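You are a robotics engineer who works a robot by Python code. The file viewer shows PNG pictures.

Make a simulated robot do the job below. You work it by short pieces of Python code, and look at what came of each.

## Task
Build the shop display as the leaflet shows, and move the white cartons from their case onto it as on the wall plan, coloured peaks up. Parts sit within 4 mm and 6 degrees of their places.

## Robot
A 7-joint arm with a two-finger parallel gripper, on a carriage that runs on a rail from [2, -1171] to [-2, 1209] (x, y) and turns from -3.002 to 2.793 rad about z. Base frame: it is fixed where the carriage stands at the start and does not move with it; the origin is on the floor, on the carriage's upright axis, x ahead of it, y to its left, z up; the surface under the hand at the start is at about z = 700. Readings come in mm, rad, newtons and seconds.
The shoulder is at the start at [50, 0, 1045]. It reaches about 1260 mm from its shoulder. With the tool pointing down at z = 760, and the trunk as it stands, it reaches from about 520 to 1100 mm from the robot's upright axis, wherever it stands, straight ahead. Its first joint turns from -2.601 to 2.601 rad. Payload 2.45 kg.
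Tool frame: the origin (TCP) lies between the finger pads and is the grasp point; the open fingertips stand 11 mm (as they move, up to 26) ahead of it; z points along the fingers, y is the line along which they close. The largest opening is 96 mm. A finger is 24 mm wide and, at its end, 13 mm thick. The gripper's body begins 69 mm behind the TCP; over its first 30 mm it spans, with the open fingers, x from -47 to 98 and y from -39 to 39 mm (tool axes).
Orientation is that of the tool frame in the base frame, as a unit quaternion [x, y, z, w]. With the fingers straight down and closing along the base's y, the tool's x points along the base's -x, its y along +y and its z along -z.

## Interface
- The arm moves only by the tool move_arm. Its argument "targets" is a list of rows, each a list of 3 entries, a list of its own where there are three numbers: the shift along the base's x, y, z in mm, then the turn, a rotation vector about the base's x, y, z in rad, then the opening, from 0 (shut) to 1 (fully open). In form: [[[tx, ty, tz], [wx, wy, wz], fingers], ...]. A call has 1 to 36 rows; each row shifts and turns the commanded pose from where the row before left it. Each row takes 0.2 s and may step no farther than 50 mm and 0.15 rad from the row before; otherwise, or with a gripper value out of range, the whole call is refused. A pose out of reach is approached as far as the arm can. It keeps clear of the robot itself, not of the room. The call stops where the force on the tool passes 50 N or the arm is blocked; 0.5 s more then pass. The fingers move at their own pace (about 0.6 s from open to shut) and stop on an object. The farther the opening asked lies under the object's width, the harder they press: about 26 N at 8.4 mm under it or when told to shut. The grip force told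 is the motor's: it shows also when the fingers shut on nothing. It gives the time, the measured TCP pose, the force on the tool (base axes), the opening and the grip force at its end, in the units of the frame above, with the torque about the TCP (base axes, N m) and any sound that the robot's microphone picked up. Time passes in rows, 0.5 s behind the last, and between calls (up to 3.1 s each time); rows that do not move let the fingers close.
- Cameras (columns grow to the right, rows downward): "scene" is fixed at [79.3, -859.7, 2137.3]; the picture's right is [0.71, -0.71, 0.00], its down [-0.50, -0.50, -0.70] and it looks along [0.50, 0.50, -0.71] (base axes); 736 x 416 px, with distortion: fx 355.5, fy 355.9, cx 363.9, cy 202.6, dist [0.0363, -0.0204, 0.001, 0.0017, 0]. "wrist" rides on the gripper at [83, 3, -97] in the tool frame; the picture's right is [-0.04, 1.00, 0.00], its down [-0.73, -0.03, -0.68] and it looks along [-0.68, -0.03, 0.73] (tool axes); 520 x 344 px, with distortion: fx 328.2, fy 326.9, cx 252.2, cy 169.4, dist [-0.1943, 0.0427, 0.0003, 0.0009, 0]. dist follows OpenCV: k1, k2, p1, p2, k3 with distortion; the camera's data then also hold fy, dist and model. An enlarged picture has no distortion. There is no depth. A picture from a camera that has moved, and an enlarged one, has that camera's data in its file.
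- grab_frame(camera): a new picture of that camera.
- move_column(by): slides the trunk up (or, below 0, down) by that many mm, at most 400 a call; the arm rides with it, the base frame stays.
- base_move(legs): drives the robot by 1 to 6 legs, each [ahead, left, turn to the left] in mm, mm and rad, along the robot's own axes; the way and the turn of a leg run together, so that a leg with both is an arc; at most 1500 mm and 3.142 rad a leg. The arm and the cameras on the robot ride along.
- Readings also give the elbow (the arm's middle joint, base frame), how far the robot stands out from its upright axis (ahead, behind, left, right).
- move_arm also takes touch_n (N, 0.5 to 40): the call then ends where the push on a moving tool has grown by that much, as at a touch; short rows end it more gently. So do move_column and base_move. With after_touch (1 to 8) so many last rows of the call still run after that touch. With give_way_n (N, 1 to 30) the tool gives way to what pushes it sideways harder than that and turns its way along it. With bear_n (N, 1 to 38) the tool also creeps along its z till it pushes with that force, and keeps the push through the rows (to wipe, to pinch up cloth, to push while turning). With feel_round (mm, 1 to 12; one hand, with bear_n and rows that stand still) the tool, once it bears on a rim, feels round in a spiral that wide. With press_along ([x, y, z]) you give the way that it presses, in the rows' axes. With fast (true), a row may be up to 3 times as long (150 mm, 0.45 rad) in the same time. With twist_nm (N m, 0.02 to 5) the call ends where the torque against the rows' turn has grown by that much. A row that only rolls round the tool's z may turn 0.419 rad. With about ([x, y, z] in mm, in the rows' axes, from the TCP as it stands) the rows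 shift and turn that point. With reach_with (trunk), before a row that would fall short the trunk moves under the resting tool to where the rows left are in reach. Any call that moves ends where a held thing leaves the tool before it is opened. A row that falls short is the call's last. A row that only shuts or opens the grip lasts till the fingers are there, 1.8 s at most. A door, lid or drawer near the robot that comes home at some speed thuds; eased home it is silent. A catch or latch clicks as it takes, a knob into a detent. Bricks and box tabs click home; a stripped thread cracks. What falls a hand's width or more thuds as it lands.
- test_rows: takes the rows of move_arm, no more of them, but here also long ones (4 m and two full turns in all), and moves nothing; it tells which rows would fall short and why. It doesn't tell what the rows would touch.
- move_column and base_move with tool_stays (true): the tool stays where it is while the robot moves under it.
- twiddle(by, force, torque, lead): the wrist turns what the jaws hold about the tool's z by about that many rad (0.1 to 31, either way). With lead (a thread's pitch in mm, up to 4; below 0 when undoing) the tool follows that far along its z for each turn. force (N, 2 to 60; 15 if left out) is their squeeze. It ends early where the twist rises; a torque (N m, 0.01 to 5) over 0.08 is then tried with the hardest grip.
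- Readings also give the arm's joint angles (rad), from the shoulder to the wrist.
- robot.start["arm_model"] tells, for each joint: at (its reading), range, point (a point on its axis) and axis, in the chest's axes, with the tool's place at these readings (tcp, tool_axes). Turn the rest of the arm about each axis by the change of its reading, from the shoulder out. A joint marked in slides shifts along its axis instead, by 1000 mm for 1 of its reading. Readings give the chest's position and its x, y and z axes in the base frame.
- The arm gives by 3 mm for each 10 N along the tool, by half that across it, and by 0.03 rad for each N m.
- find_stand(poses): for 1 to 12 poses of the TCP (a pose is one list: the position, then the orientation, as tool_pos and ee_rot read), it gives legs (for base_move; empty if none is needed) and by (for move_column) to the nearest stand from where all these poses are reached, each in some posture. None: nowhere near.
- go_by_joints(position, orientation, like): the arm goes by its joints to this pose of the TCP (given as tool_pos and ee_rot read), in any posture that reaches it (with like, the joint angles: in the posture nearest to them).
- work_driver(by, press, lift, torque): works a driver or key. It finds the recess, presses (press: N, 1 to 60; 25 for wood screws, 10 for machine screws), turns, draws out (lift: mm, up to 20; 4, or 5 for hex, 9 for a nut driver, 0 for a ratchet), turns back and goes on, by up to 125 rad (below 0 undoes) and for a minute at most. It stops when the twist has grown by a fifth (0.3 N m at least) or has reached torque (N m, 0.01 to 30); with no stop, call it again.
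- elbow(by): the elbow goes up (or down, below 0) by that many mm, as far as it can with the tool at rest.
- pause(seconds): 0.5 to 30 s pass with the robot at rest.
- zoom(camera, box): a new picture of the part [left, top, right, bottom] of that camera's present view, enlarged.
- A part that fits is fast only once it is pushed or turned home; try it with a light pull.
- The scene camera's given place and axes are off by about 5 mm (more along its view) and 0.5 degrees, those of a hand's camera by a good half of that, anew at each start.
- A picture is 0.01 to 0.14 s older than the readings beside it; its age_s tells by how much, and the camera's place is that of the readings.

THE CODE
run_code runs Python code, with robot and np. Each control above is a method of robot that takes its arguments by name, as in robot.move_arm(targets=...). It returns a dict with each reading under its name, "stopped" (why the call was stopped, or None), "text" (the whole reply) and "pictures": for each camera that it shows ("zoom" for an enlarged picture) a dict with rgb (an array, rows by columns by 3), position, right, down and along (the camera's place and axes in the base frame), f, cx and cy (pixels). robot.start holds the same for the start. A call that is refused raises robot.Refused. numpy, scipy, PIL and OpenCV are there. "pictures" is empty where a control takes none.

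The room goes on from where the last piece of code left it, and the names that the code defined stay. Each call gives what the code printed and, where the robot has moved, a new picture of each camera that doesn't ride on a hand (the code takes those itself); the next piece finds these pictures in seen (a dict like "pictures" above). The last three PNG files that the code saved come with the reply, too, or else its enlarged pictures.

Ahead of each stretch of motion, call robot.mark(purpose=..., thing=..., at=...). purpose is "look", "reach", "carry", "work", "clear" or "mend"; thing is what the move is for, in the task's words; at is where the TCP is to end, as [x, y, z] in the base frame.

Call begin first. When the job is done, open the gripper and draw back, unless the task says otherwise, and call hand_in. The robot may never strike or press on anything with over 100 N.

Request:
begin()

```text
The code runs in /workdir/runs/start0.
clock: 0.0
tool_pos: [755.5, -91.2, 1113.9]
ee_rot: [0.001, 1.0, 0.0, 0.0]
contact_force: [-0.5, -0.1, 0.1]
ft_torque: [0.0, -0.01, -0.02]
gripper_width: 96.1
finger_force: 0.1
joint angles: [0.127, 1.953, 0.131, 0.176, 0.0, -1.953, -0.127]
elbow: [662.8, -78.8, 1293.0]
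trunk travel left (down, up): [-550.0, 160.0]
robot x, y, heading: [-2.1, 1.3, -0.002]
stands out: [803.0, 267.0, 1419.0, 1381.0]
chest position: [-0.3, -0.2, 1044.9]
chest axes: [[1.0, 0.0, 0.0], [0.0, 1.0, 0.0], [0.0, 0.0, 1.0]]
at 0 s; pictures: scene
```

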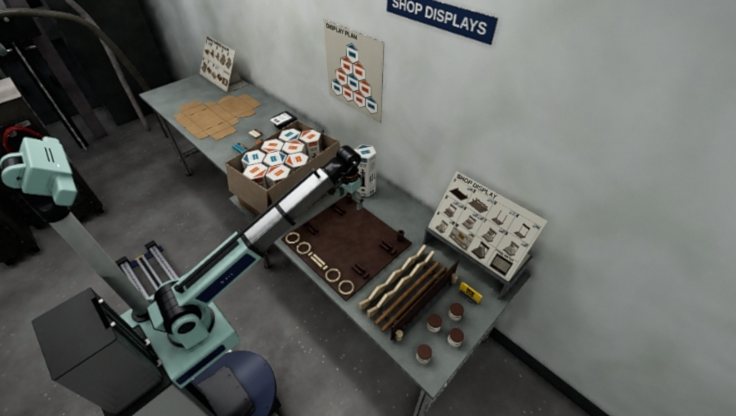

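```python
from PIL import Image
import numpy as np
def save(p,name,scale=1):
    im=Image.fromarray(np.asarray(p['rgb']).astype(np.uint8))
    if scale!=1: im=im.resize((int(im.width*scale),int(im.height*scale)),Image.LANCZOS)
    im.save(name)
print(robot.start.keys())
print(robot.start['arm_model'])
r=robot.zoom(camera='scene',box=[420,160,560,290]); z=r['pictures']['zoom']; print(r['text']); print({k:v for k,v in z.items() if k!='rgb'}, z['rgb'].shape)
save(z,'leaflet.png')
r=robot.zoom(camera='scene',box=[300,15,420,125]); save(r['pictures']['zoom'],'plan.png')
r=robot.grab_frame(camera='wrist'); save(r['pictures']['wrist'],'w.png',2); print({k:v for k,v in r['pictures']['wrist'].items() if k!='rgb'})
```

```text
dict_keys(['stopped', 'text', 'clock', 'tool_pos', 'ee_rot', 'contact_force', 'ft_torque', 'gripper_width', 'finger_force', 'joint angles', 'elbow', 'trunk travel left (down, up)', 'robot x, y, heading', 'stands out', 'chest position', 'chest axes', 'pictures', 'arm_model'])
{'at': [0.12741, 1.9525, 0.13038, 0.1761, 0.0, -1.9525, -0.12723], 'range': [[-2.56563, 2.56563], [0.66323, 2.40855], [0.0, 0.29671], [0.0, 0.29671], [-2.86234, 2.86234], [-2.00713, 2.00713], [-3.00197, 3.00197]], 'point': [[50.0, 0.0, -130.0], [50.0, 0.0, 0.0], [483.0, -55.4, 175.2], [663.5, -78.6, 248.2], [663.5, -78.6, 248.2], [755.6, -90.3, 285.5], [755.6, -90.3, 220.5]], 'axis': [[0.0, 0.0, -1.0], [-0.127, -0.9919, 0.0], [0.9205, -0.1179, 0.3725], [0.9205, -0.1179, 0.3725], [0.9205, -0.1179, 0.3725], [-0.127, -0.9919, 0.0], [0.0, 0.0, -1.0]], 'slides': [False, False, True, True, False, False, False], 'tcp': [755.6, -90.4, 68.9], 'tool_axes': [[-1.0, 0.0001, 0.0], [0.0001, 1.0, 0.0], [0.0, 0.0, -1.0]]}
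3.21 times; it has an f, cx and cy of its own
{'position': array([  79.3, -859.7, 2137.3]), 'right': array([ 0.7069, -0.7074,  0.    ]), 'down': array([-0.5026, -0.5023, -0.7036]), 'along': array([ 0.4977,  0.4974, -0.7105]), 'f': 1142.5, 'cx': -33.1, 'cy': 136.5, 'age_s': 0.021} (416, 736, 3)
{'position': array([ 671.8,  -86.2, 1210.5]), 'right': array([ 0.0394,  0.9992, -0.    ]), 'down': array([ 0.7336, -0.0289,  0.6791]), 'along': array([ 0.6785, -0.0269, -0.7341]), 'f': 328.2, 'cx': 252.2, 'cy': 169.4, 'fy': 326.9, 'dist': array([-0.1943,  0.0427,  0.0003,  0.0009,  0.    ]), 'model': 'radial', 'age_s': 0.022}
at 0 s; pictures: leaflet.png, plan.png, w.png
```

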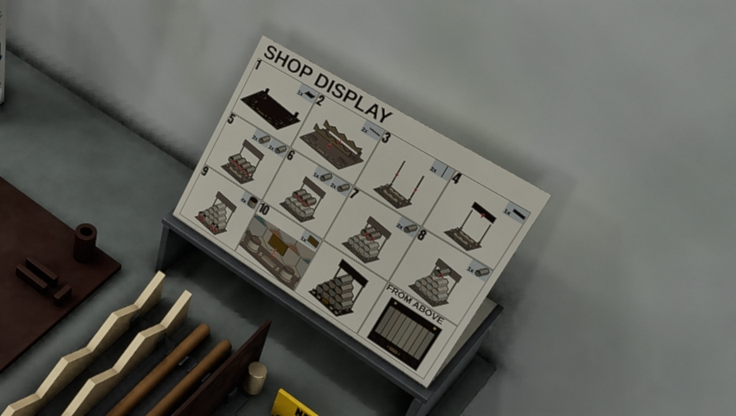

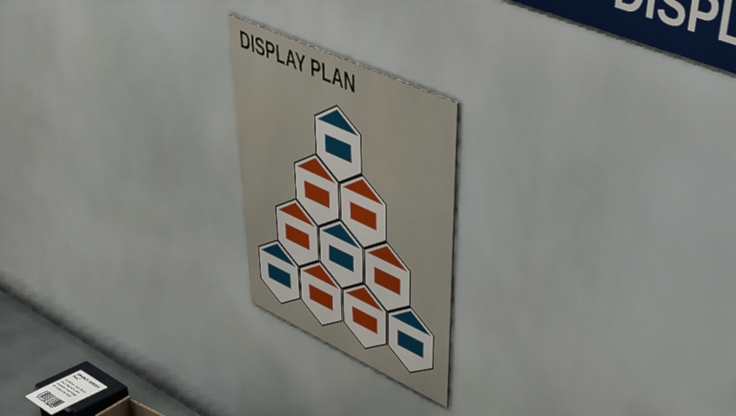

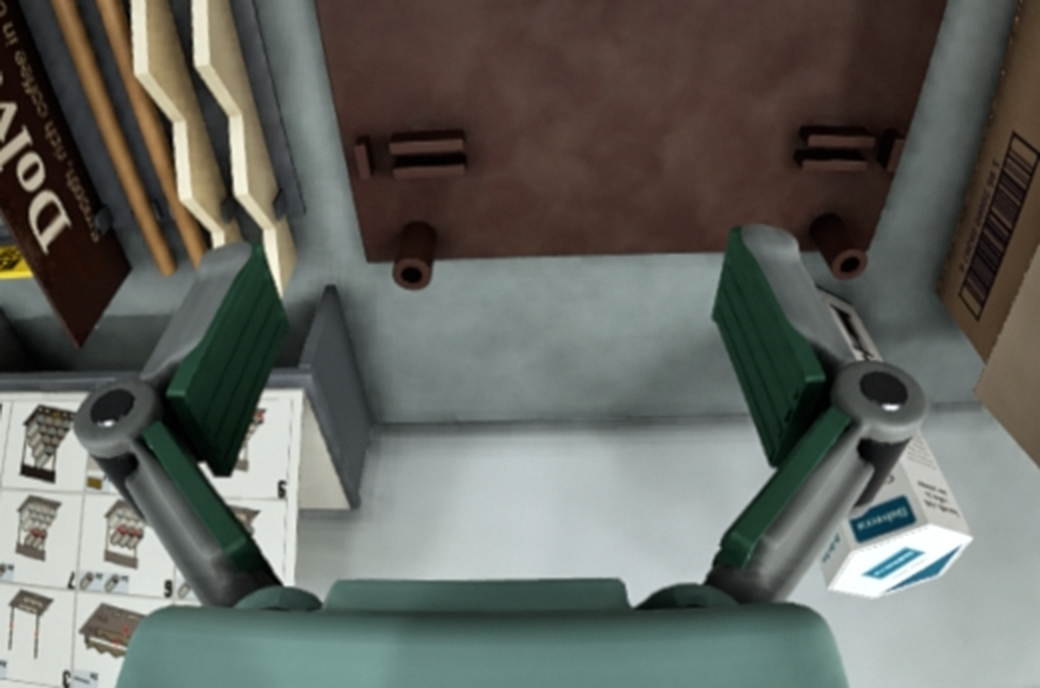

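```python
def zoom(cam,box,name=None,scale=1):
    r=robot.zoom(camera=cam,box=list(box)); z=r['pictures']['zoom']
    if name: save(z,name,scale)
    return z
z1=zoom('scene',[430,170,520,221],'a.png',1.8)
z2=zoom('scene',[470,195,560,246],'b.png',1.8)
z3=zoom('scene',[425,205,515,256],'c.png',1.8)
print(z1['f'])
```

```text
2909.5
at 0 s; pictures: a.png, b.png, c.png
```

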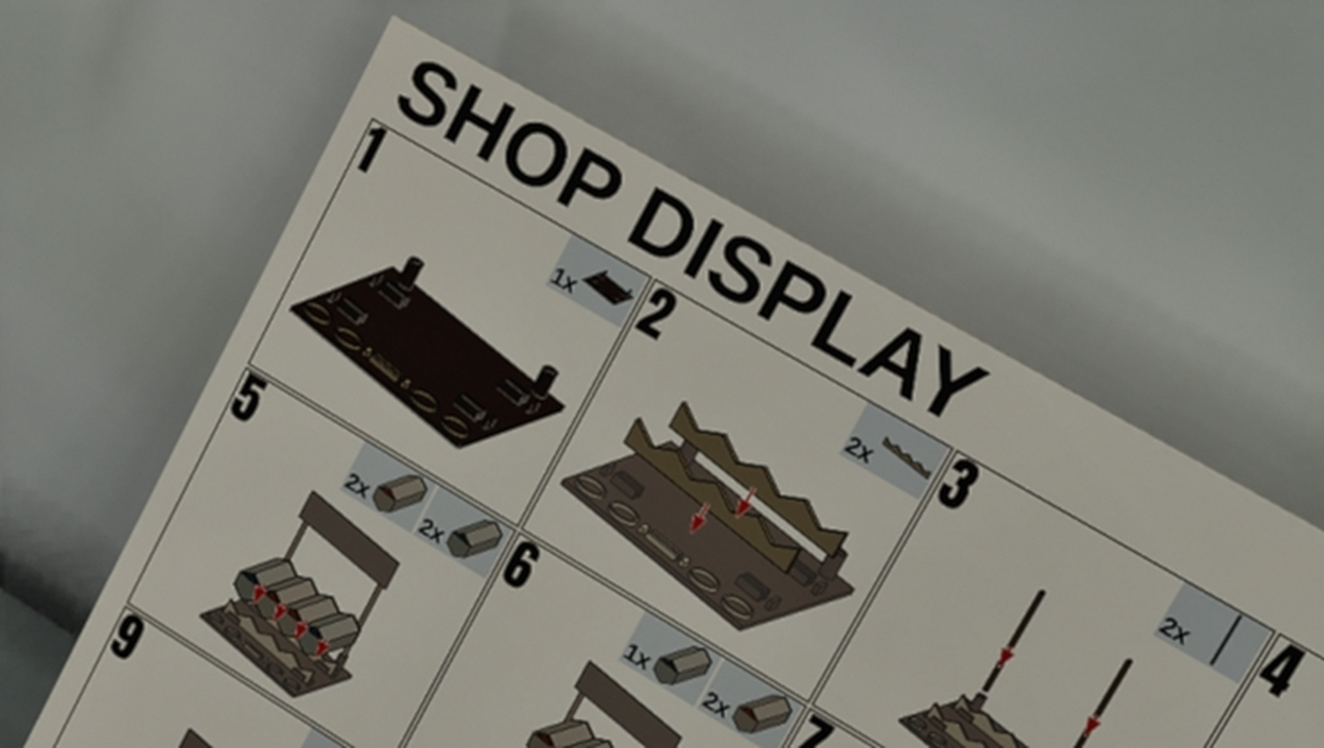

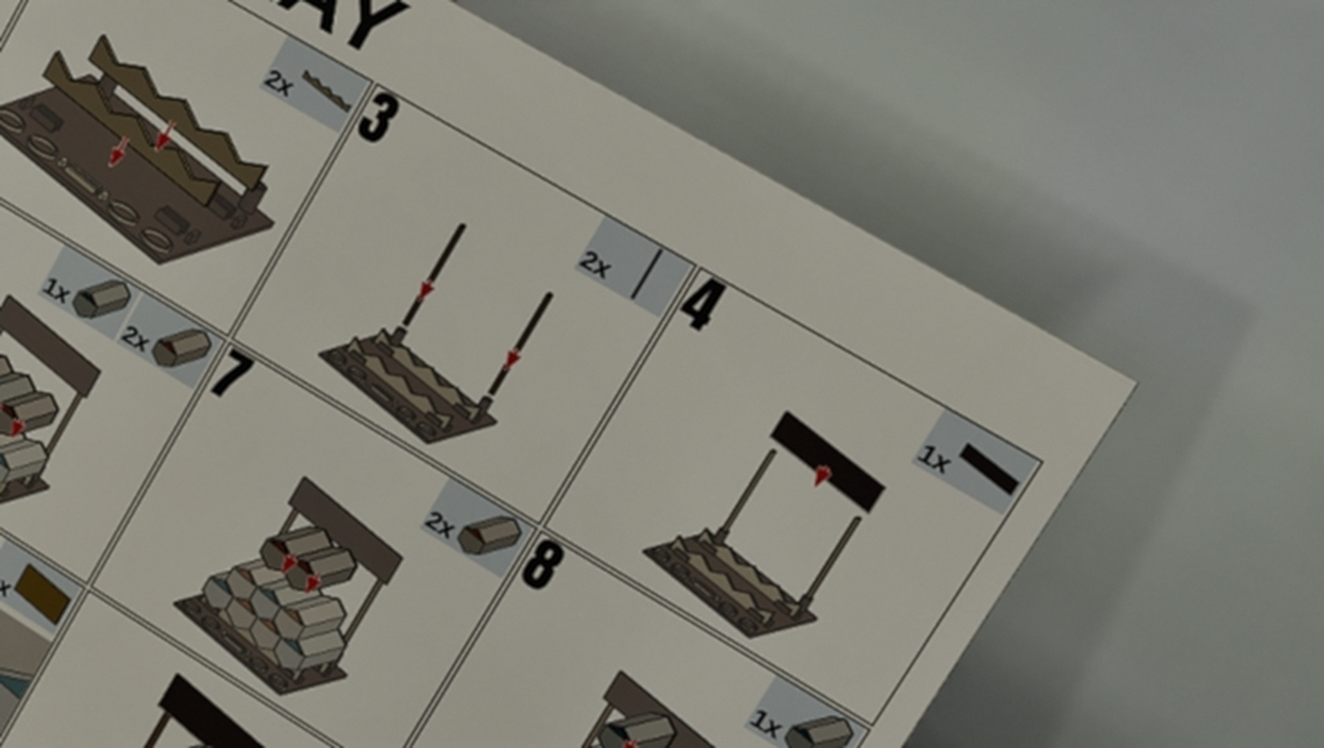

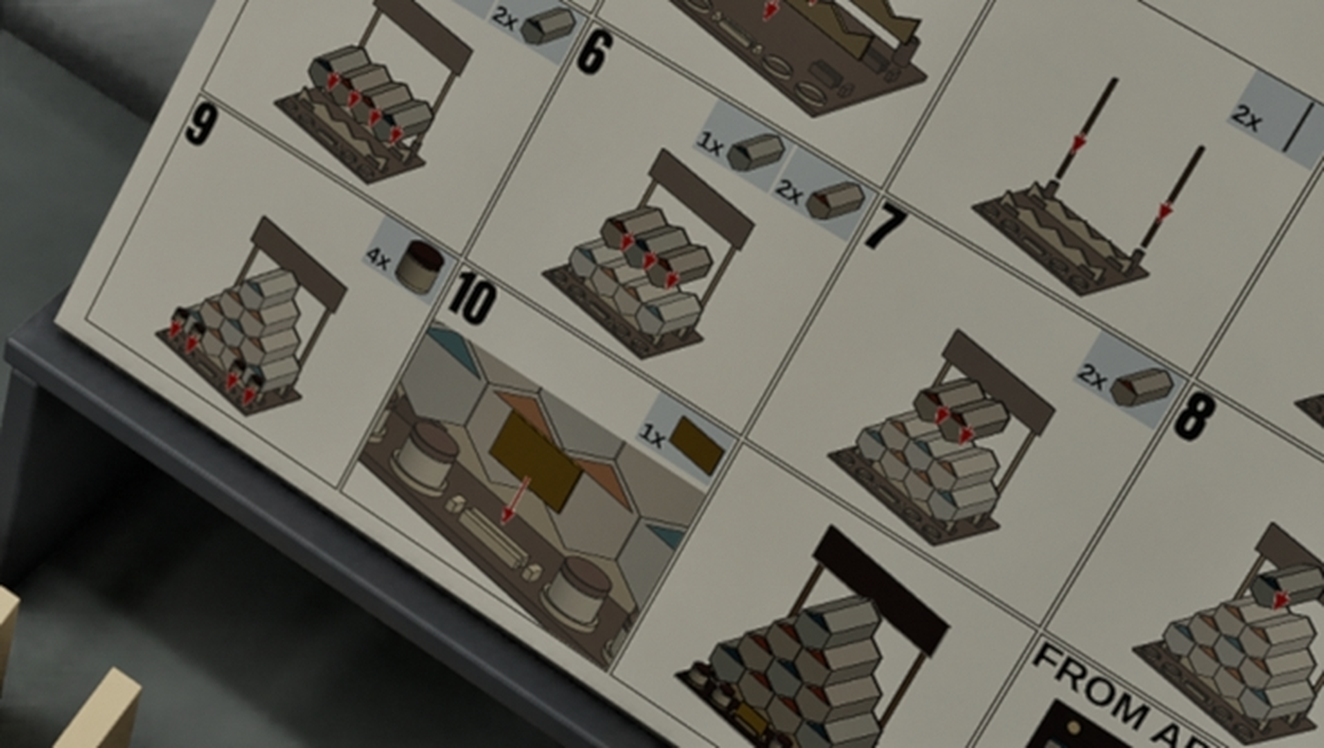

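```python
z1=zoom('scene',[460,230,550,281],'a.png',1.8)
z2=zoom('scene',[350,240,490,370],'b.png',1.8)
z3=zoom('scene',[270,190,420,305],'c.png',1.8)
```

```text
at 0 s; pictures: a.png, b.png, c.png
```

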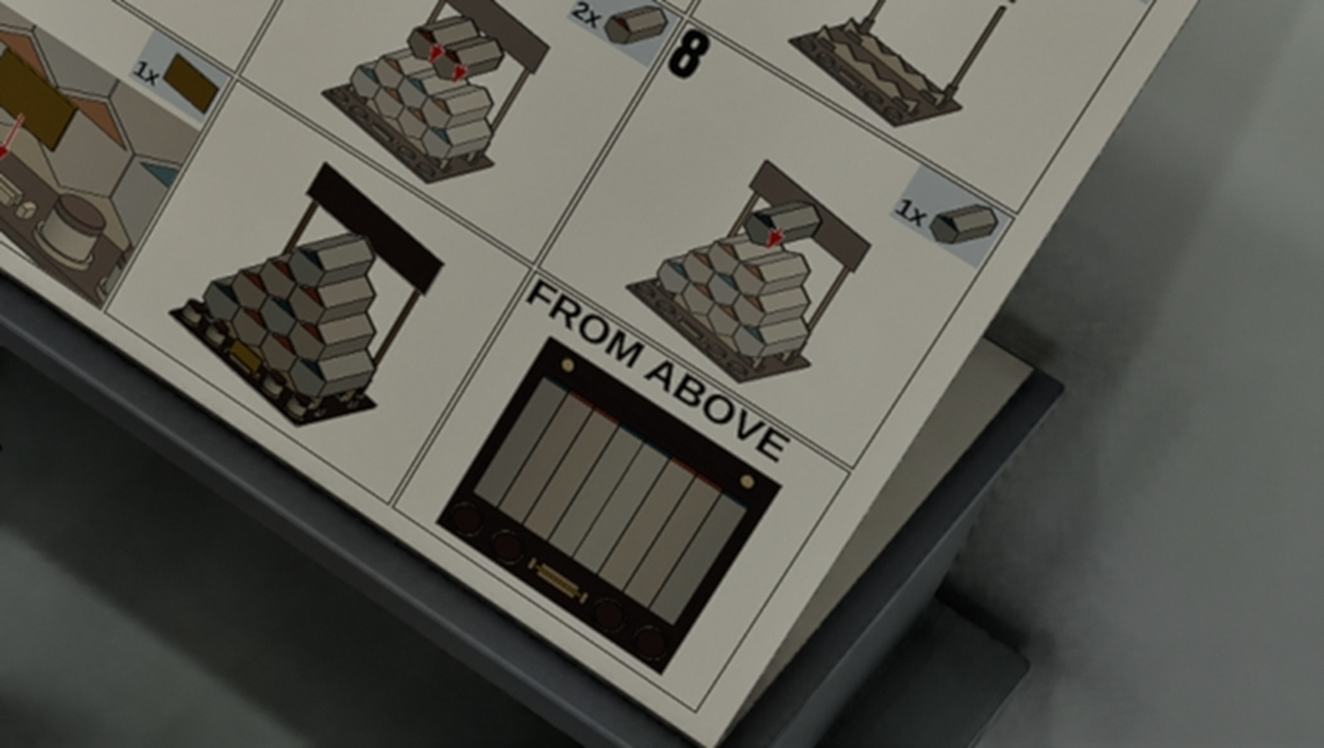

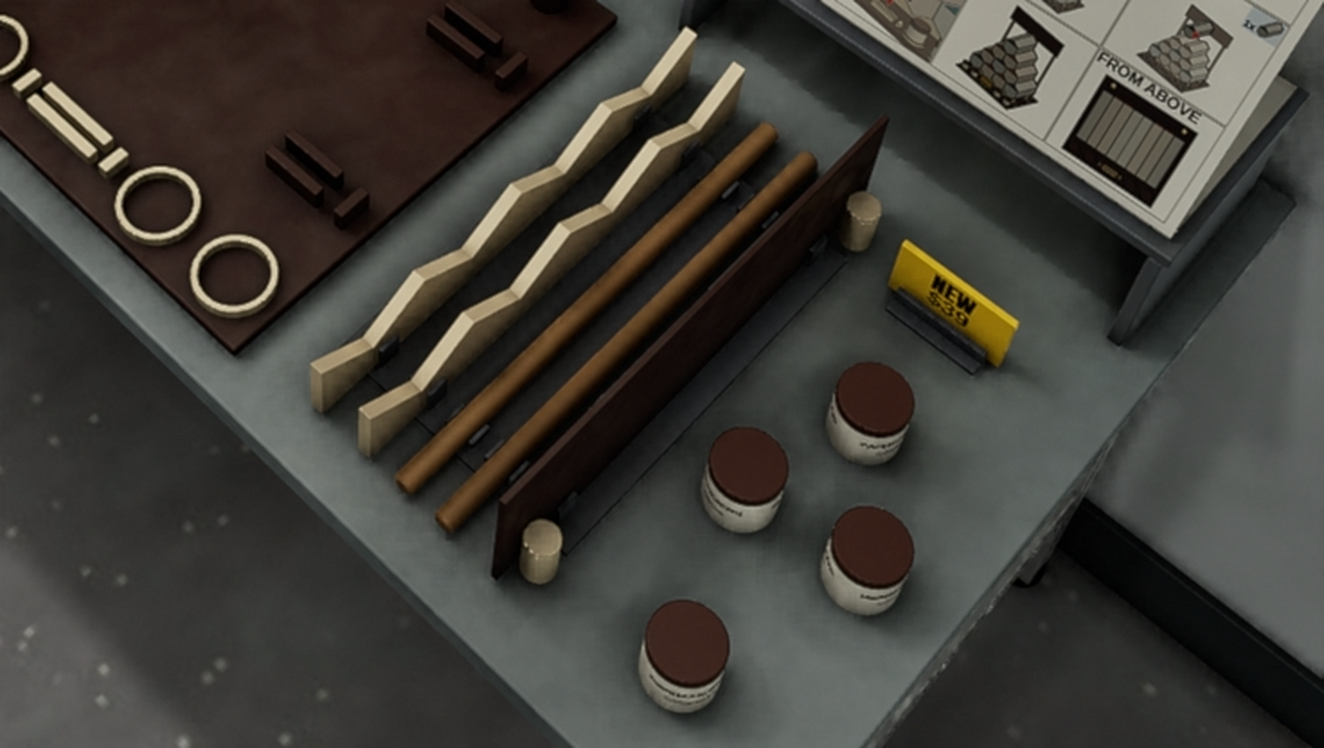

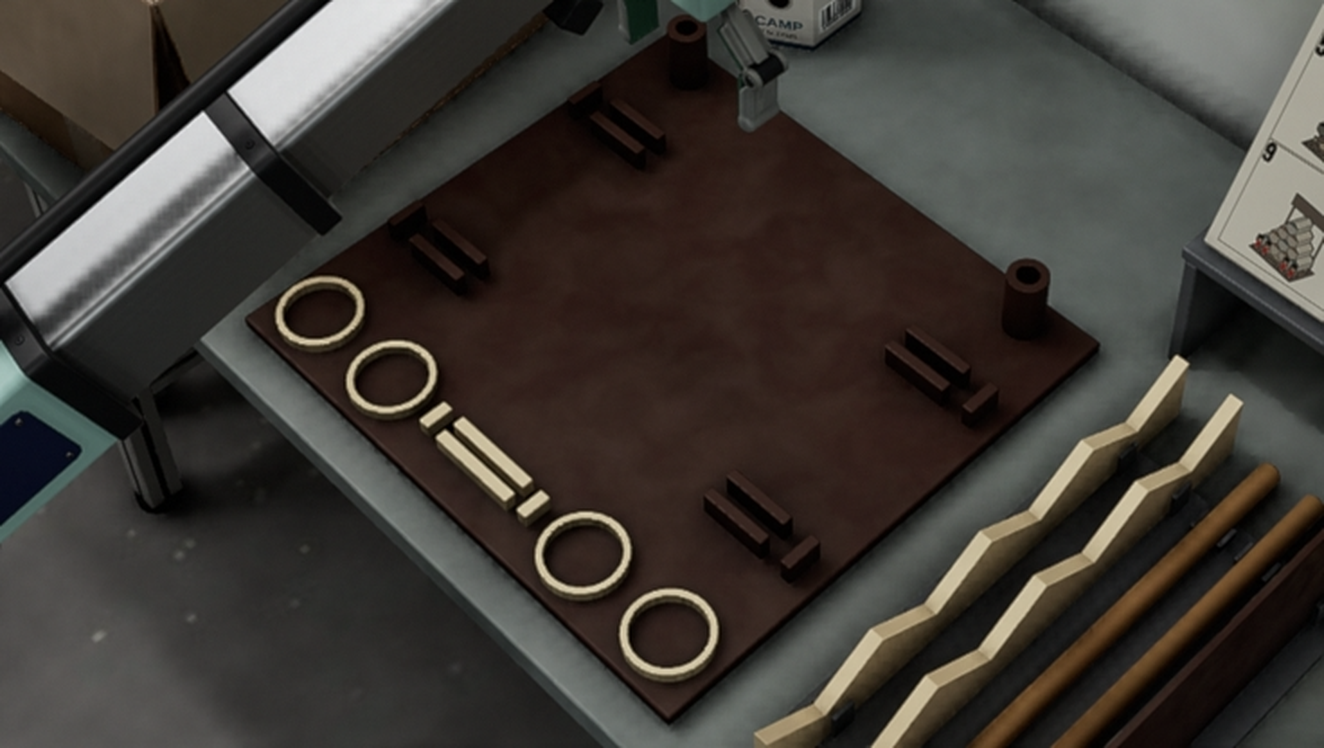

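```python
z1=zoom('scene',[220,115,345,210],'a.png',1.8)
z2=zoom('scene',[160,25,300,150],'b.png',1.8)
z3=zoom('scene',[320,135,400,215],'c.png',1.8)
```

```text
at 0 s; pictures: a.png, b.png, c.png
```

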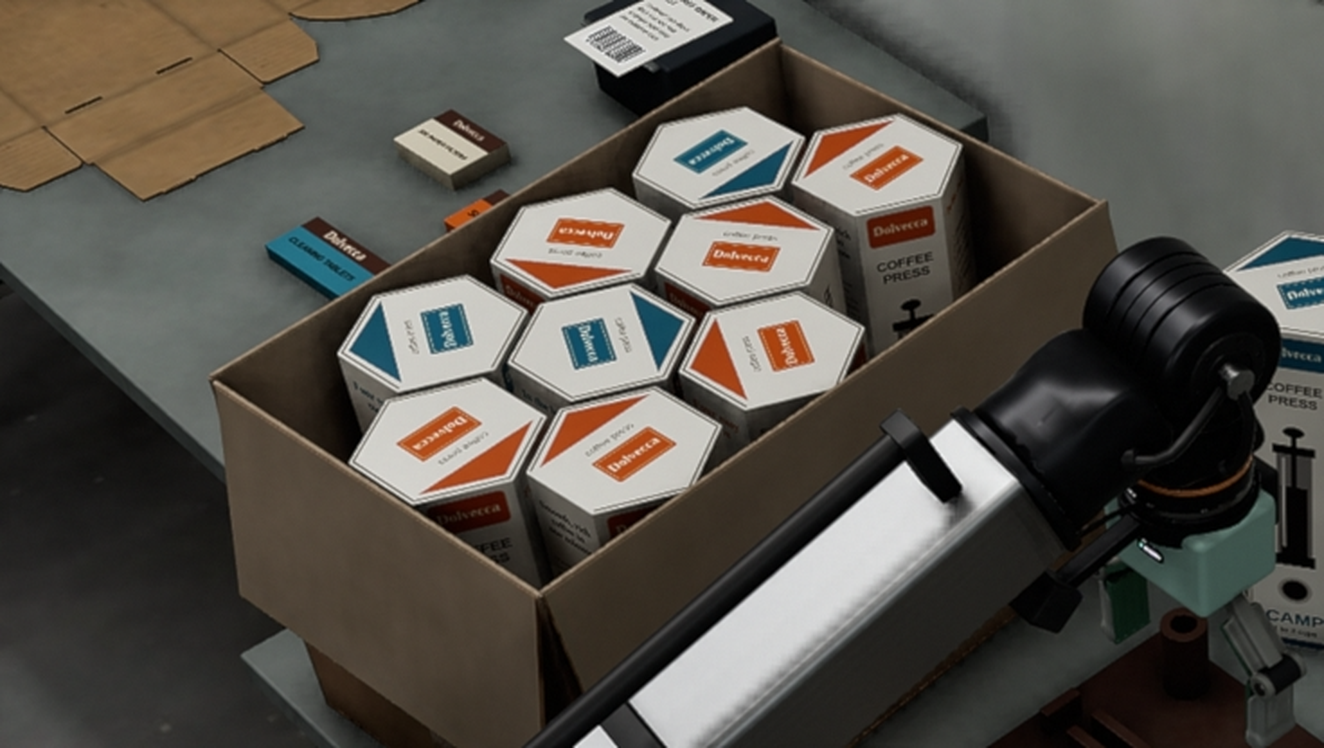

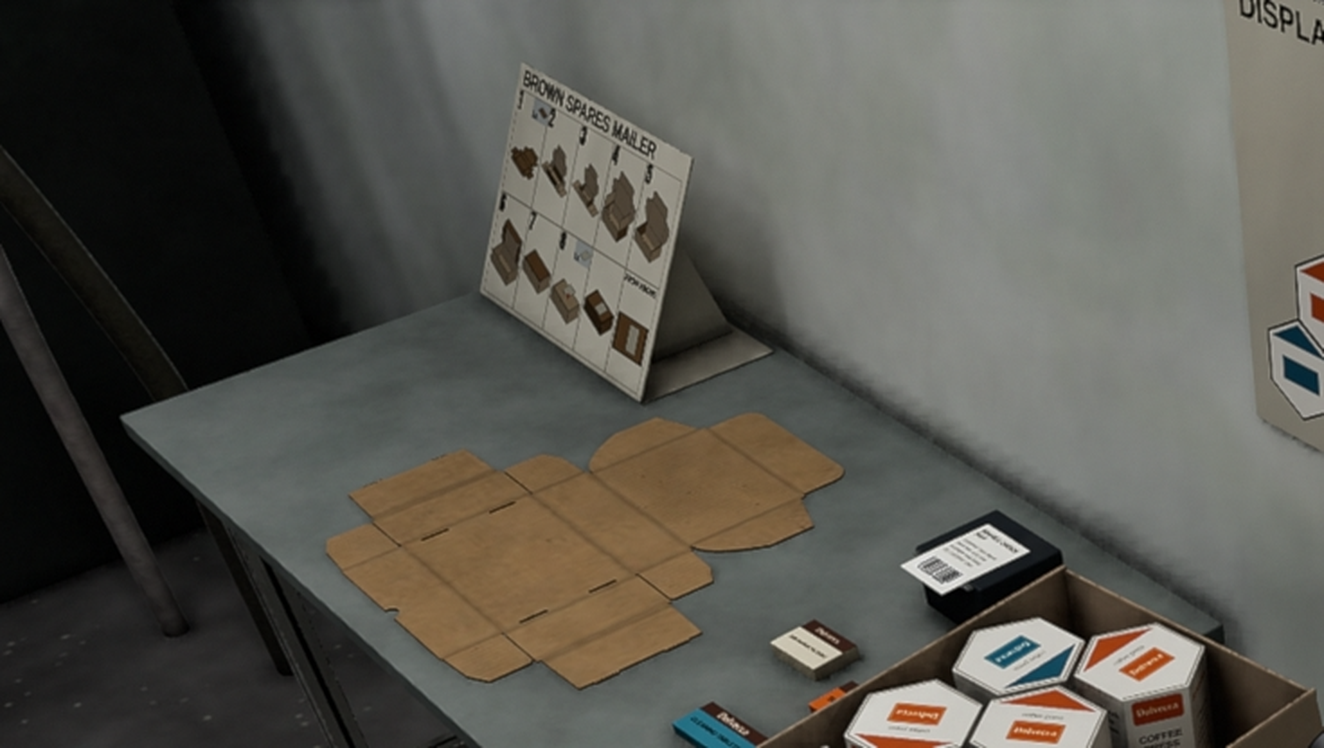

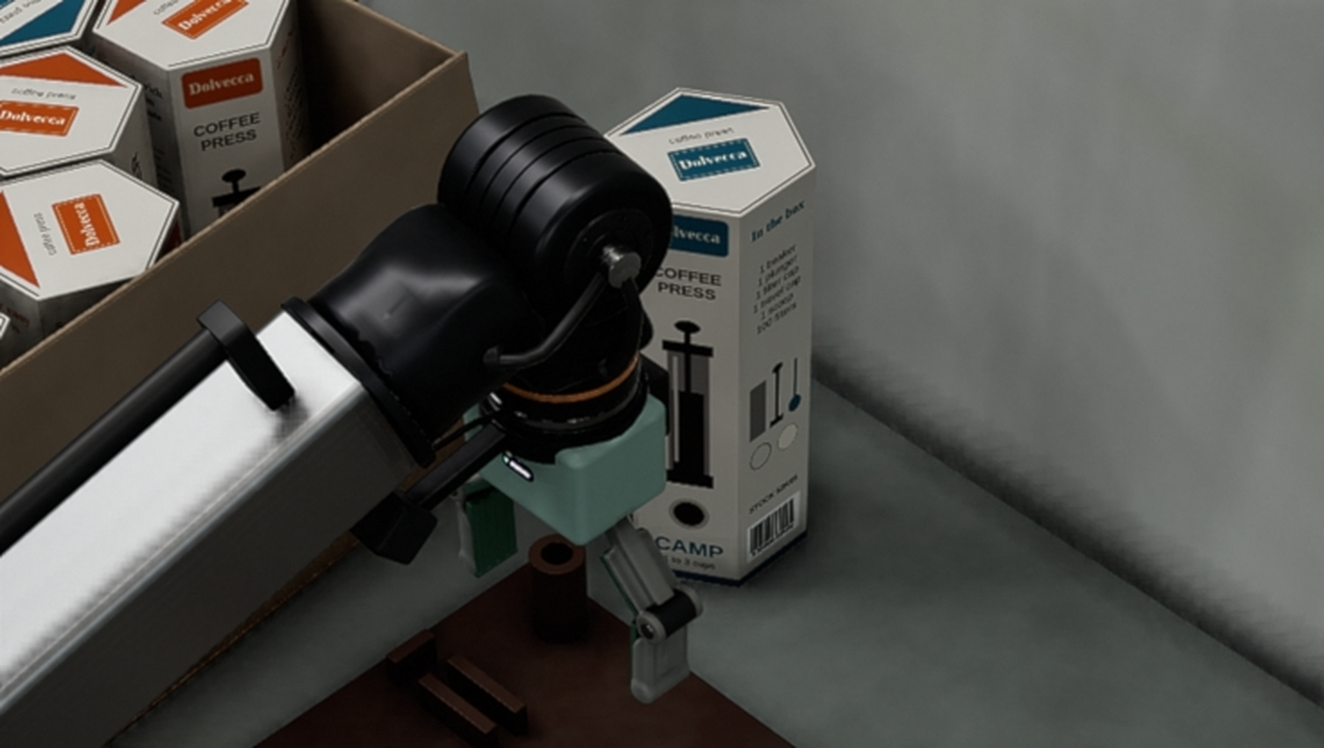

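```python
import cv2
from scipy.spatial.transform import Rotation as Rot
np.set_printoptions(precision=1,suppress=True,linewidth=160)
def camR(p): 
    M=np.array([p['right'],p['down'],p['along']],float).T
    u,s,vt=np.linalg.svd(M); return u@vt
def ray(p,u,v,s=1):
    u=(u+0.5)/s-0.5; v=(v+0.5)/s-0.5
    if 'dist' in p:
        K=np.array([[p['f'],0,p['cx']],[0,p.get('fy',p['f']),p['cy']],[0,0,1.]])
        n=cv2.undistortPointsIter(np.array([[[u,v]]],float),K,np.array(p['dist'],float),None,None,(3,100,1e-9))[0,0]
    else: n=[(u-p['cx'])/p['f'],(v-p['cy'])/p['f']]
    d=camR(p)@np.array([n[0],n[1],1.]); return np.array(p['position'],float),d/np.linalg.norm(d)
def onz(p,u,v,z,s=1):
    o,d=ray(p,u,v,s); return o+d*(z-o[2])/d[2]
def proj(p,X,s=1):
    X=np.atleast_2d(np.array(X,float)); c=(X-p['position'])@camR(p)
    x=c[:,0]/c[:,2]; y=c[:,1]/c[:,2]
    if 'dist' in p:
        k1,k2,p1,p2,k3=p['dist']; r2=x*x+y*y; rad=1+k1*r2+k2*r2*r2+k3*r2**3
        x,y=x*rad+2*p1*x*y+p2*(r2+2*x*x),y*rad+p1*(r2+2*y*y)+2*p2*x*y
    u=x*p['f']+p['cx']; v=y*p.get('fy',p['f'])+p['cy']
    return np.c_[(u+0.5)*s-0.5,(v+0.5)*s-0.5]
def tri(rays):
    A=np.zeros((3,3));b=np.zeros(3)
    for o,d in rays:
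        M=np.eye(3)-np.outer(d,d);A+=M;b+=M@o
    X=np.linalg.solve(A,b)
    return X,[float(np.linalg.norm(np.cross(X-o,d))) for o,d in rays]
zb=zoom('scene',[270,190,420,305]); zp=zoom('scene',[350,240,490,370]); zc=zoom('scene',[220,115,345,210]); zs=zoom('scene',[320,135,400,215])
w0=robot.grab_frame(camera='wrist')['pictures']['wrist']
S=1.8
print('sock R',tri([ray(zb,1027,273,S),ray(w0,412,273,2)]))
print('sock L',tri([ray(zb,686,28,S),ray(w0,849,264,2)]))
print('corner BR',tri([ray(zb,1099,343,S),ray(w0,366,262,2)]))
for n,(u,v) in dict(FL=(246,318),FR=(669,716),BR=(1099,343)).items(): print(n,onz(zb,u,v,708,S))
for n,(u,v) in dict(r1=(320,311),r2=(392,377),r3=(583,552),r4=(669,632)).items(): print(n,onz(zb,u,v,714,S))
for n,(u,v) in dict(railA0=(316,410),railB0=(367,457),pole0=(403,485),pole0b=(768,132),pole1=(443,522),pole1b=(806,161),hdr0=(496,577),card0=(889,290),card1=(1000,367)).items(): print(n,onz(zp,u,v,708,S))
a=zoom('wrist',[150,20,330,160],'a.png',1.8)
b=zoom('wrist',[340,20,520,160],'b.png',1.8)
c=zoom('wrist',[0,0,180,180],'c.png',1.8)
print(a['rgb'].shape)
```

```text
sock R (array([1014.4, -178.8,  765.4]), [9.076064720146913, 9.076064720146984])
sock L (array([1065.2,  254.5,  696.3]), [7.727709132333355, 7.727709132333091])
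corner BR (array([1042.6, -234.4,  705.3]), [8.230537603815113, 8.230537603814714])
FL [596.  257.2 708. ]
FR [ 594.4 -231.9  708. ]
BR [1050.8 -233.1  708. ]
r1 [639.  217.2 714. ]
r2 [638.6 125.9 714. ]
r3 [637.7 -95.4 714. ]
r4 [ 636.6 -187.   714. ]
railA0 [ 602.4 -313.   708. ]
railB0 [ 602.6 -366.2  708. ]
pole0 [ 605.7 -400.   708. ]
pole0b [1045.  -400.8  708. ]
pole1 [ 605.7 -439.7  708. ]
pole1b [1043.8 -440.3  708. ]
hdr0 [ 602.6 -493.6  708. ]
card0 [ 991.  -557.9  708. ]
card1 [ 994.9 -655.7  708. ]
(347, 520, 3)
at 0 s; pictures: a.png, b.png, c.png
```

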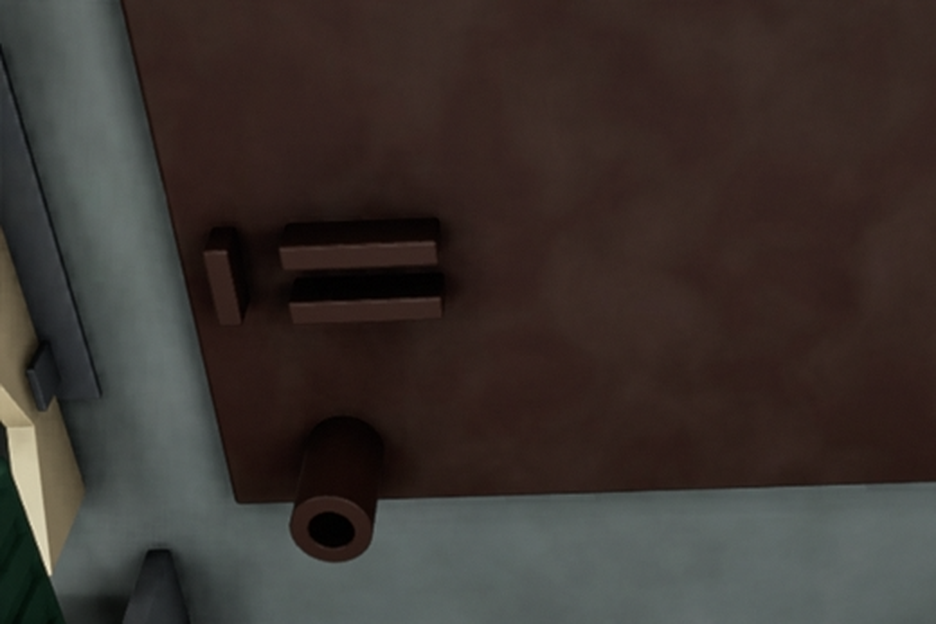

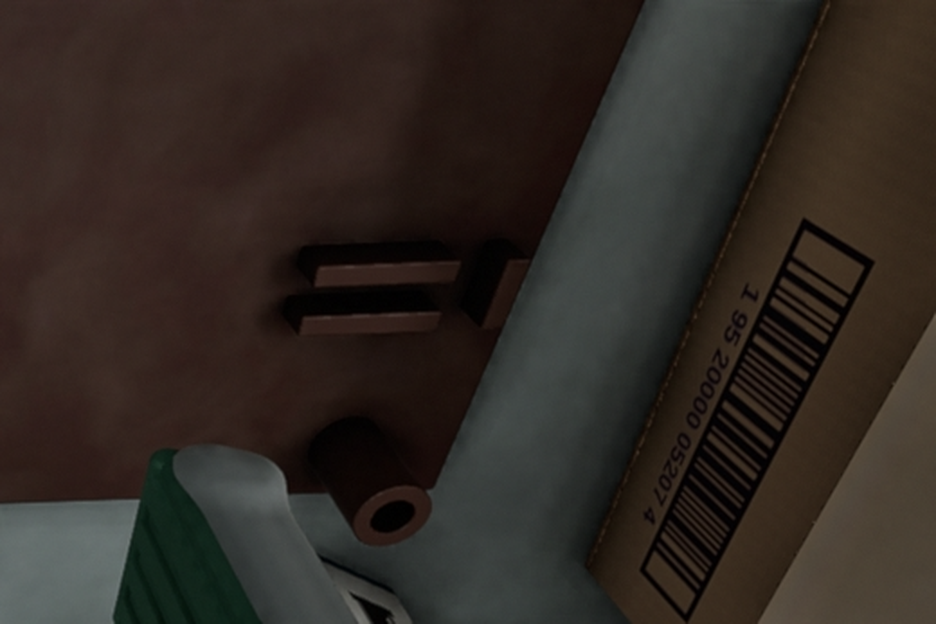

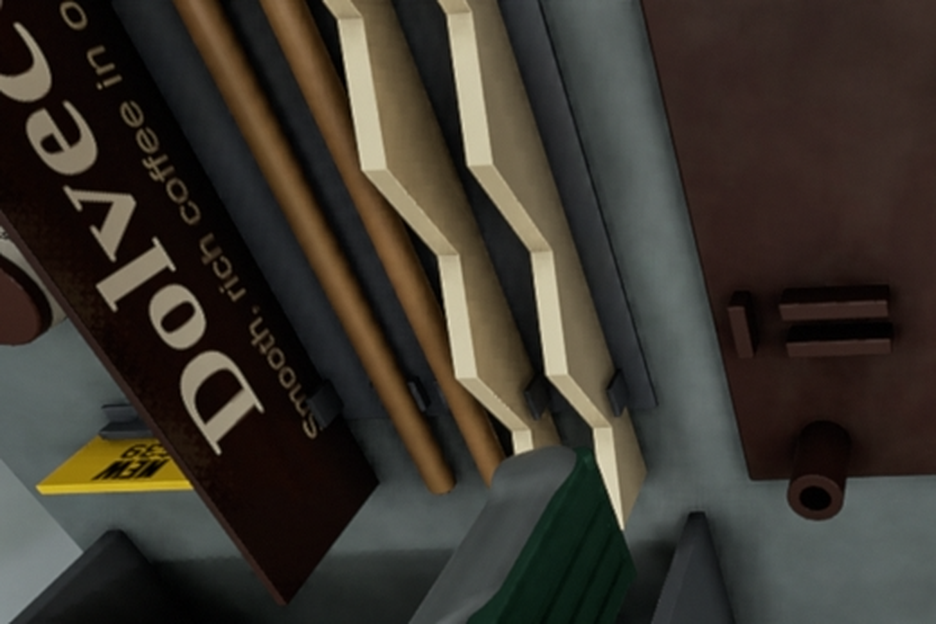

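```python
# single carton: bottom corners in zs, top corners
for n,(u,v) in dict(b1=(738,586),b2=(806,542)).items(): print(n,onz(zs,u,v,700,S))
b1=onz(zs,738,586,700,S)
for z in range(880,1060,20):
    P=[onz(zs,u,v,z,S) for u,v in [(741,215),(815,163),(782,101),(679,87)]]
    print(z,P[0],[round(np.linalg.norm(P[i]-P[i+1]),1) for i in range(3)],round(np.linalg.norm(P[0]-P[3]),1))
a=zoom('wrist',[390,130,520,310],'a.png',1.8)
b=zoom('scene',[235,120,325,190],'b.png',1.8)
```

```text
b1 [1131.5  158.2  700. ]
b2 [1189.5  155.7  700. ]
880 [1230.1  254.6  880. ] [np.float64(69.2), np.float64(66.8), np.float64(66.7)] 135.9
900 [1211.8  236.9  900. ] [np.float64(68.1), np.float64(65.8), np.float64(65.7)] 133.7
920 [1193.5  219.2  920. ] [np.float64(67.0), np.float64(64.7), np.float64(64.6)] 131.6
940 [1175.2  201.4  940. ] [np.float64(65.9), np.float64(63.6), np.float64(63.5)] 129.4
960 [1156.9  183.7  960. ] [np.float64(64.8), np.float64(62.6), np.float64(62.5)] 127.2
980 [1138.6  166.   980. ] [np.float64(63.7), np.float64(61.5), np.float64(61.4)] 125.1
1000 [1120.2  148.2 1000. ] [np.float64(62.6), np.float64(60.4), np.float64(60.4)] 122.9
1020 [1101.9  130.5 1020. ] [np.float64(61.5), np.float64(59.4), np.float64(59.3)] 120.8
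1040 [1083.6  112.8 1040. ] [np.float64(60.4), np.float64(58.3), np.float64(58.2)] 118.6
at 0 s; pictures: a.png, b.png
```

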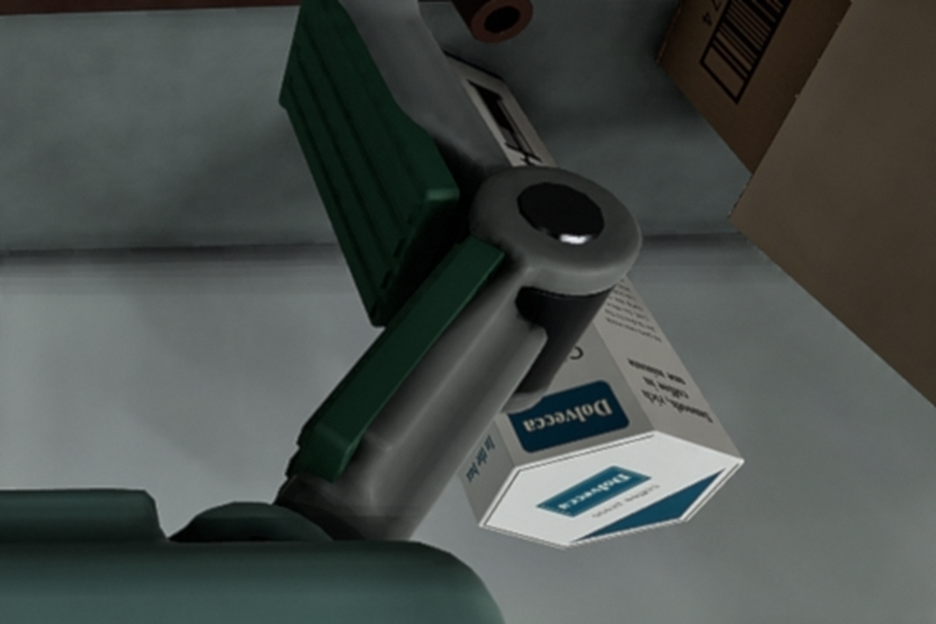

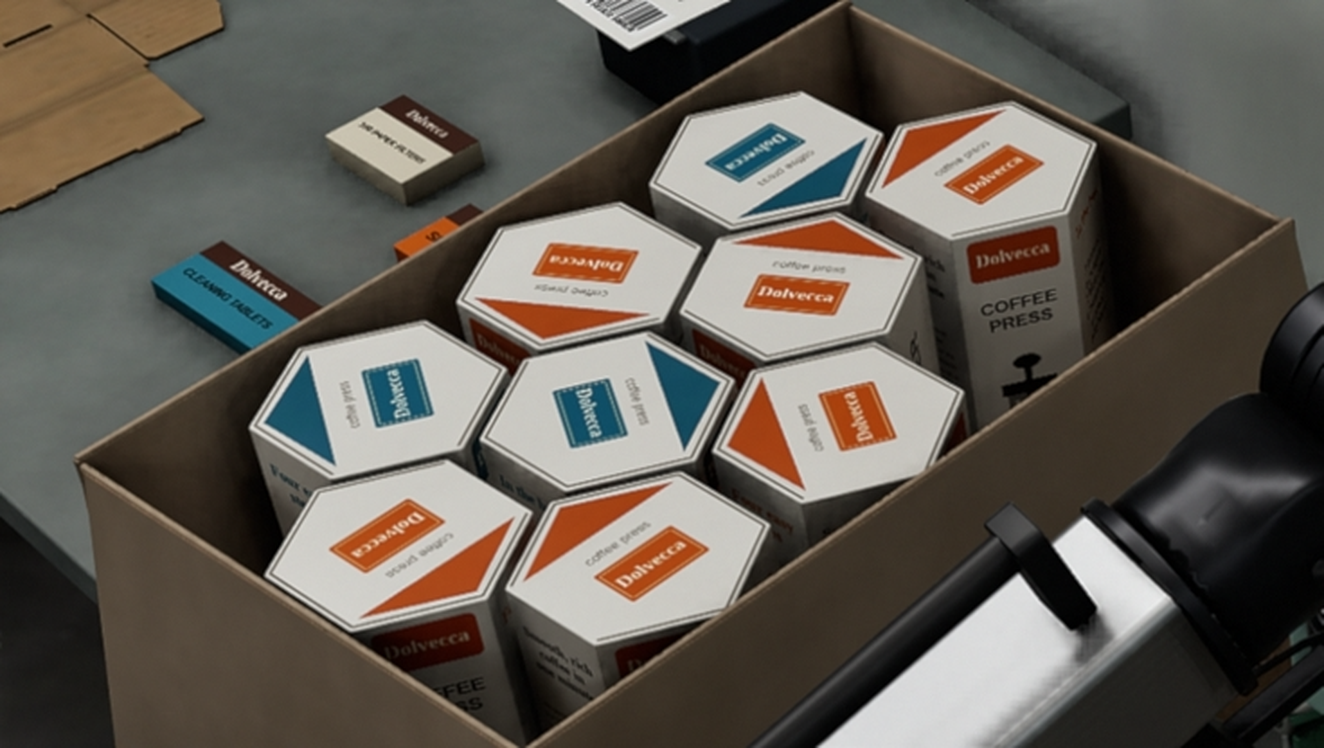

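```python
wa=zoom('wrist',[150,20,330,160]); wb=zoom('wrist',[340,20,520,160]); wc=zoom('wrist',[0,0,180,180]); wd=zoom('wrist',[390,130,520,310])
for z in [680,700,720,740,760,780,800]:
    A=onz(wa,237,500,z,S);B=onz(wb,437,488,z,S)
    C=onz(zb,246,318,z,S);D=onz(zb,669,716,z,S);E=onz(zb,1099,343,z,S)
    print(z,A,B,round(np.linalg.norm(A-B),1),'|',C,D,E,round(np.linalg.norm(C-D),1))
for z in range(900,1060,20):
    P=[onz(wd,u,v,z,S) for u,v in [(478,526),(512,465),(655,431),(744,461),(686,521),(567,548)]]
    print(z,np.mean(P,0),[round(np.linalg.norm(P[i]-P[(i+1)%6]),1) for i in range(6)])
```

```text
680 [1050.2 -238.8  680. ] [1051.9  278.6  680. ] 517.4 | [606.1 279.1 680. ] [ 604.5 -219.6  680. ] [1069.8 -220.9  680. ] 498.7
700 [1035.9 -233.   700. ] [1037.5  264.8  700. ] 497.9 | [598.9 263.5 700. ] [ 597.3 -228.4  700. ] [1056.2 -229.6  700. ] 491.9
720 [1021.7 -227.3  720. ] [1023.2  251.1  720. ] 478.3 | [591.6 247.8 720. ] [ 590.1 -237.2  720. ] [1042.6 -238.4  720. ] 485.0
740 [1007.4 -221.5  740. ] [1008.9  237.3  740. ] 458.8 | [584.4 232.2 740. ] [ 582.9 -246.   740. ] [1029.  -247.2  740. ] 478.2
760 [ 993.1 -215.8  760. ] [994.5 223.6 760. ] 439.3 | [577.2 216.6 760. ] [ 575.7 -254.8  760. ] [1015.4 -255.9  760. ] 471.4
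780 [ 978.9 -210.   780. ] [980.2 209.8 780. ] 419.8 | [569.9 200.9 780. ] [ 568.5 -263.6  780. ] [1001.8 -264.7  780. ] 464.5
800 [ 964.6 -204.3  800. ] [965.9 196.1 800. ] 400.3 | [562.7 185.3 800. ] [ 561.3 -272.4  800. ] [ 988.3 -273.5  800. ] 457.7
900 [1317.   325.1  900. ] [np.float64(90.1), np.float64(85.4), np.float64(86.1), np.float64(87.1), np.float64(80.4), np.float64(88.4)]
920 [1275.4  298.6  920. ] [np.float64(84.3), np.float64(79.9), np.float64(80.6), np.float64(81.5), np.float64(75.2), np.float64(82.7)]
940 [1233.9  272.1  940. ] [np.float64(78.5), np.float64(74.4), np.float64(75.0), np.float64(75.9), np.float64(70.1), np.float64(77.0)]
960 [1192.3  245.6  960. ] [np.float64(72.7), np.float64(68.9), np.float64(69.5), np.float64(70.3), np.float64(64.9), np.float64(71.3)]
980 [1150.8  219.2  980. ] [np.float64(66.9), np.float64(63.4), np.float64(63.9), np.float64(64.7), np.float64(59.7), np.float64(65.6)]
1000 [1109.2  192.7 1000. ] [np.float64(61.1), np.float64(57.9), np.float64(58.4), np.float64(59.0), np.float64(54.5), np.float64(59.9)]
1020 [1067.7  166.2 1020. ] [np.float64(55.3), np.float64(52.4), np.float64(52.8), np.float64(53.4), np.float64(49.3), np.float64(54.2)]
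1040 [1026.1  139.7 1040. ] [np.float64(49.5), np.float64(46.9), np.float64(47.3), np.float64(47.8), np.float64(44.2), np.float64(48.5)]
at 0 s; pictures: 025_zoom.png, 026_zoom.png, 027_zoom.png
```

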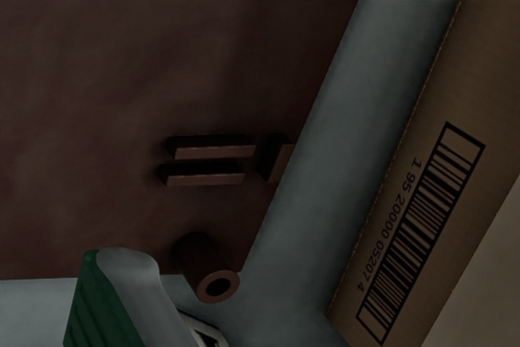

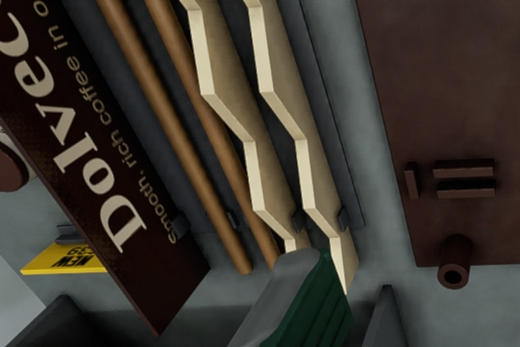

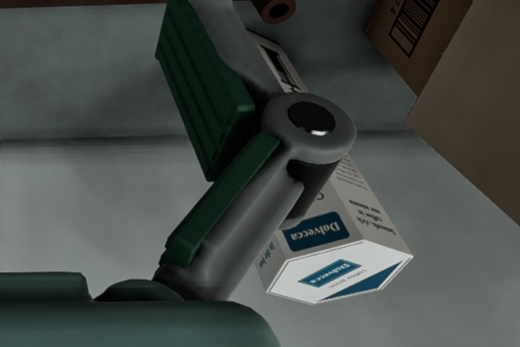

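```python
from scipy.spatial.transform import Slerp
ST={'r':robot.start,'g':1.0}
def cur():
    r=ST['r']; return np.array(r['tool_pos'],float),Rot.from_quat(r['ee_rot'])
RD=Rot.from_matrix(np.array([[-1,0,0],[0,1,0],[0,0,-1.]]))
def down(deg): return Rot.from_euler('z',deg,degrees=True)*RD
def rep(r):
    ST['r']=r
    print('t %.1f'%r['clock'],'pos',np.round(r['tool_pos'],1),'F',r['contact_force'],'T',r['ft_torque'],'w',r['gripper_width'],'gf',r['finger_force'],'stop:',r['stopped'])
    print('   q',r['joint angles'],'rot',r['ee_rot'],[ (k,r[k]) for k in r if 'sound' in k or 'heard' in k])
    return r
def mkrows(wps,v=45,w=0.135,T=0.4,start=None,g0=None):
    # wps: (pos,rot,grip[,v[,w]]) ; None keeps the last
    p,R=start if start else cur(); g=ST['g'] if g0 is None else g0
    dt=0.01; P=[p];Q=[R.as_quat()];G=[g]
    for wp in wps:
        p1=p if wp[0] is None else np.array(wp[0],float); R1=R if wp[1] is None else wp[1]; g1=g if wp[2] is None else wp[2]
        vv=wp[3] if len(wp)>3 else v; ww=wp[4] if len(wp)>4 else w
        rv=(R1*R.inv()).as_rotvec()
        n=max(1,int(np.ceil(max(np.linalg.norm(p1-p)/vv,np.linalg.norm(rv)/ww)*0.2/dt)))
        for i in range(1,n+1):
            s=i/n; P.append(p+(p1-p)*s); q=(Rot.from_rotvec(rv*s)*R).as_quat()
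            if q@Q[-1]<0:q=-q
            Q.append(q);G.append(g+(g1-g)*s)
        p,R,g=p1,R1,g1
    A=np.c_[np.array(P),np.array(Q),np.array(G)]
    k=max(1,int(T/dt))
    A=np.r_[np.repeat(A[:1],k-1,0),A,np.repeat(A[-1:],k-1,0)]
    A=np.array([np.convolve(A[:,j],np.ones(k)/k,'valid') for j in range(8)]).T
    n=int(np.ceil((len(A)-1)/20)); idx=np.linspace(0,len(A)-1,n+1)
    B=np.array([np.interp(idx,np.arange(len(A)),A[:,j]) for j in range(8)]).T
    rows=[]
    for i in range(1,n+1):
        rv=(Rot.from_quat(B[i,3:7])*Rot.from_quat(B[i-1,3:7]).inv()).as_rotvec()
        rows.append([[float(x) for x in B[i,:3]-B[i-1,:3]],[float(x) for x in rv],float(np.clip(B[i,7],0,1))])
    ST['path']=B
    return rows
def go(wps,v=45,w=0.135,T=0.4,test=False,hold=0,**kw):
    rows=mkrows(wps,v,w,T)
    rows+= [[[0,0,0],[0,0,0],rows[-1][2]]]*hold
    if test:
        print(len(rows),'rows');
        if len(rows)>36:
            m=int(np.ceil(len(rows)/36)); rr=[]
            for i in range(0,len(rows),m):
                c=rows[i:i+m]; R=Rot.identity()
                for x in c: R=Rot.from_rotvec(x[1])*R
                rr.append([list(map(float,np.sum([x[0] for x in c],0))),list(map(float,R.as_rotvec())),c[-1][2]])
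            rows=rr
        t=robot.test_rows(targets=rows); print(t['text']); return t
    for i in range(0,len(rows),36):
        r=robot.move_arm(targets=rows[i:i+36],**kw); ST['g']=rows[i:i+36][-1][2]; ST['r']=r
        if r['stopped']: break
    return rep(r)
def grip(g,n=1):
    r=robot.move_arm(targets=[[[0,0,0],[0,0,0],float(g)]]*n); ST['g']=g; return rep(r)
print(robot.start['tool_pos'],robot.start['ee_rot'])
# rail A from the scene picture: ends, on plane y = const
def ony(p,u,v,y,s=1):
    o,d=ray(p,u,v,s); return o+d*(y-o[1])/d[1]
def onx(p,u,v,x,s=1):
    o,d=ray(p,u,v,s); return o+d*(x-o[0])/d[0]
zr=zoom('scene',[355,240,450,320],'a.png',1.8)
zr2=zoom('scene',[355,285,425,345],'b.png',1.8)
zr3=zoom('scene',[405,240,485,305],'c.png',1.8)
for uv in [(320,372),(375,344),(424,277),(472,259),(521,191),(562,175),(613,110),(650,96),(697,34)]: print(ony(zp,*uv,-319,S))
for uv in [(470,13),(490,166),(552,252),(566,375),(613,427),(626,528)]: print(ony(wc,*uv,-309,S))
```

```text
[755.5, -91.2, 1113.9] [0.001, 1.0, 0.0, 0.0]
[ 601.3 -319.   773.8]
[ 658.9 -319.   741.7]
[ 711.  -319.   775.1]
[ 766.9 -319.   736.1]
[ 820.9 -319.   772.3]
[ 873.7 -319.   738.9]
[ 933.1 -319.   768.6]
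[ 985.7 -319.   736.6]
[1042.2 -319.   768.4]
[ 758.9 -309.   717. ]
[ 815.4 -309.   750. ]
[ 871.7 -309.   714.9]
[ 927.5 -309.   748.5]
[ 985.4 -309.   711.5]
[1042.8 -309.   741.3]
at 0 s; pictures: a.png, b.png, c.png
```

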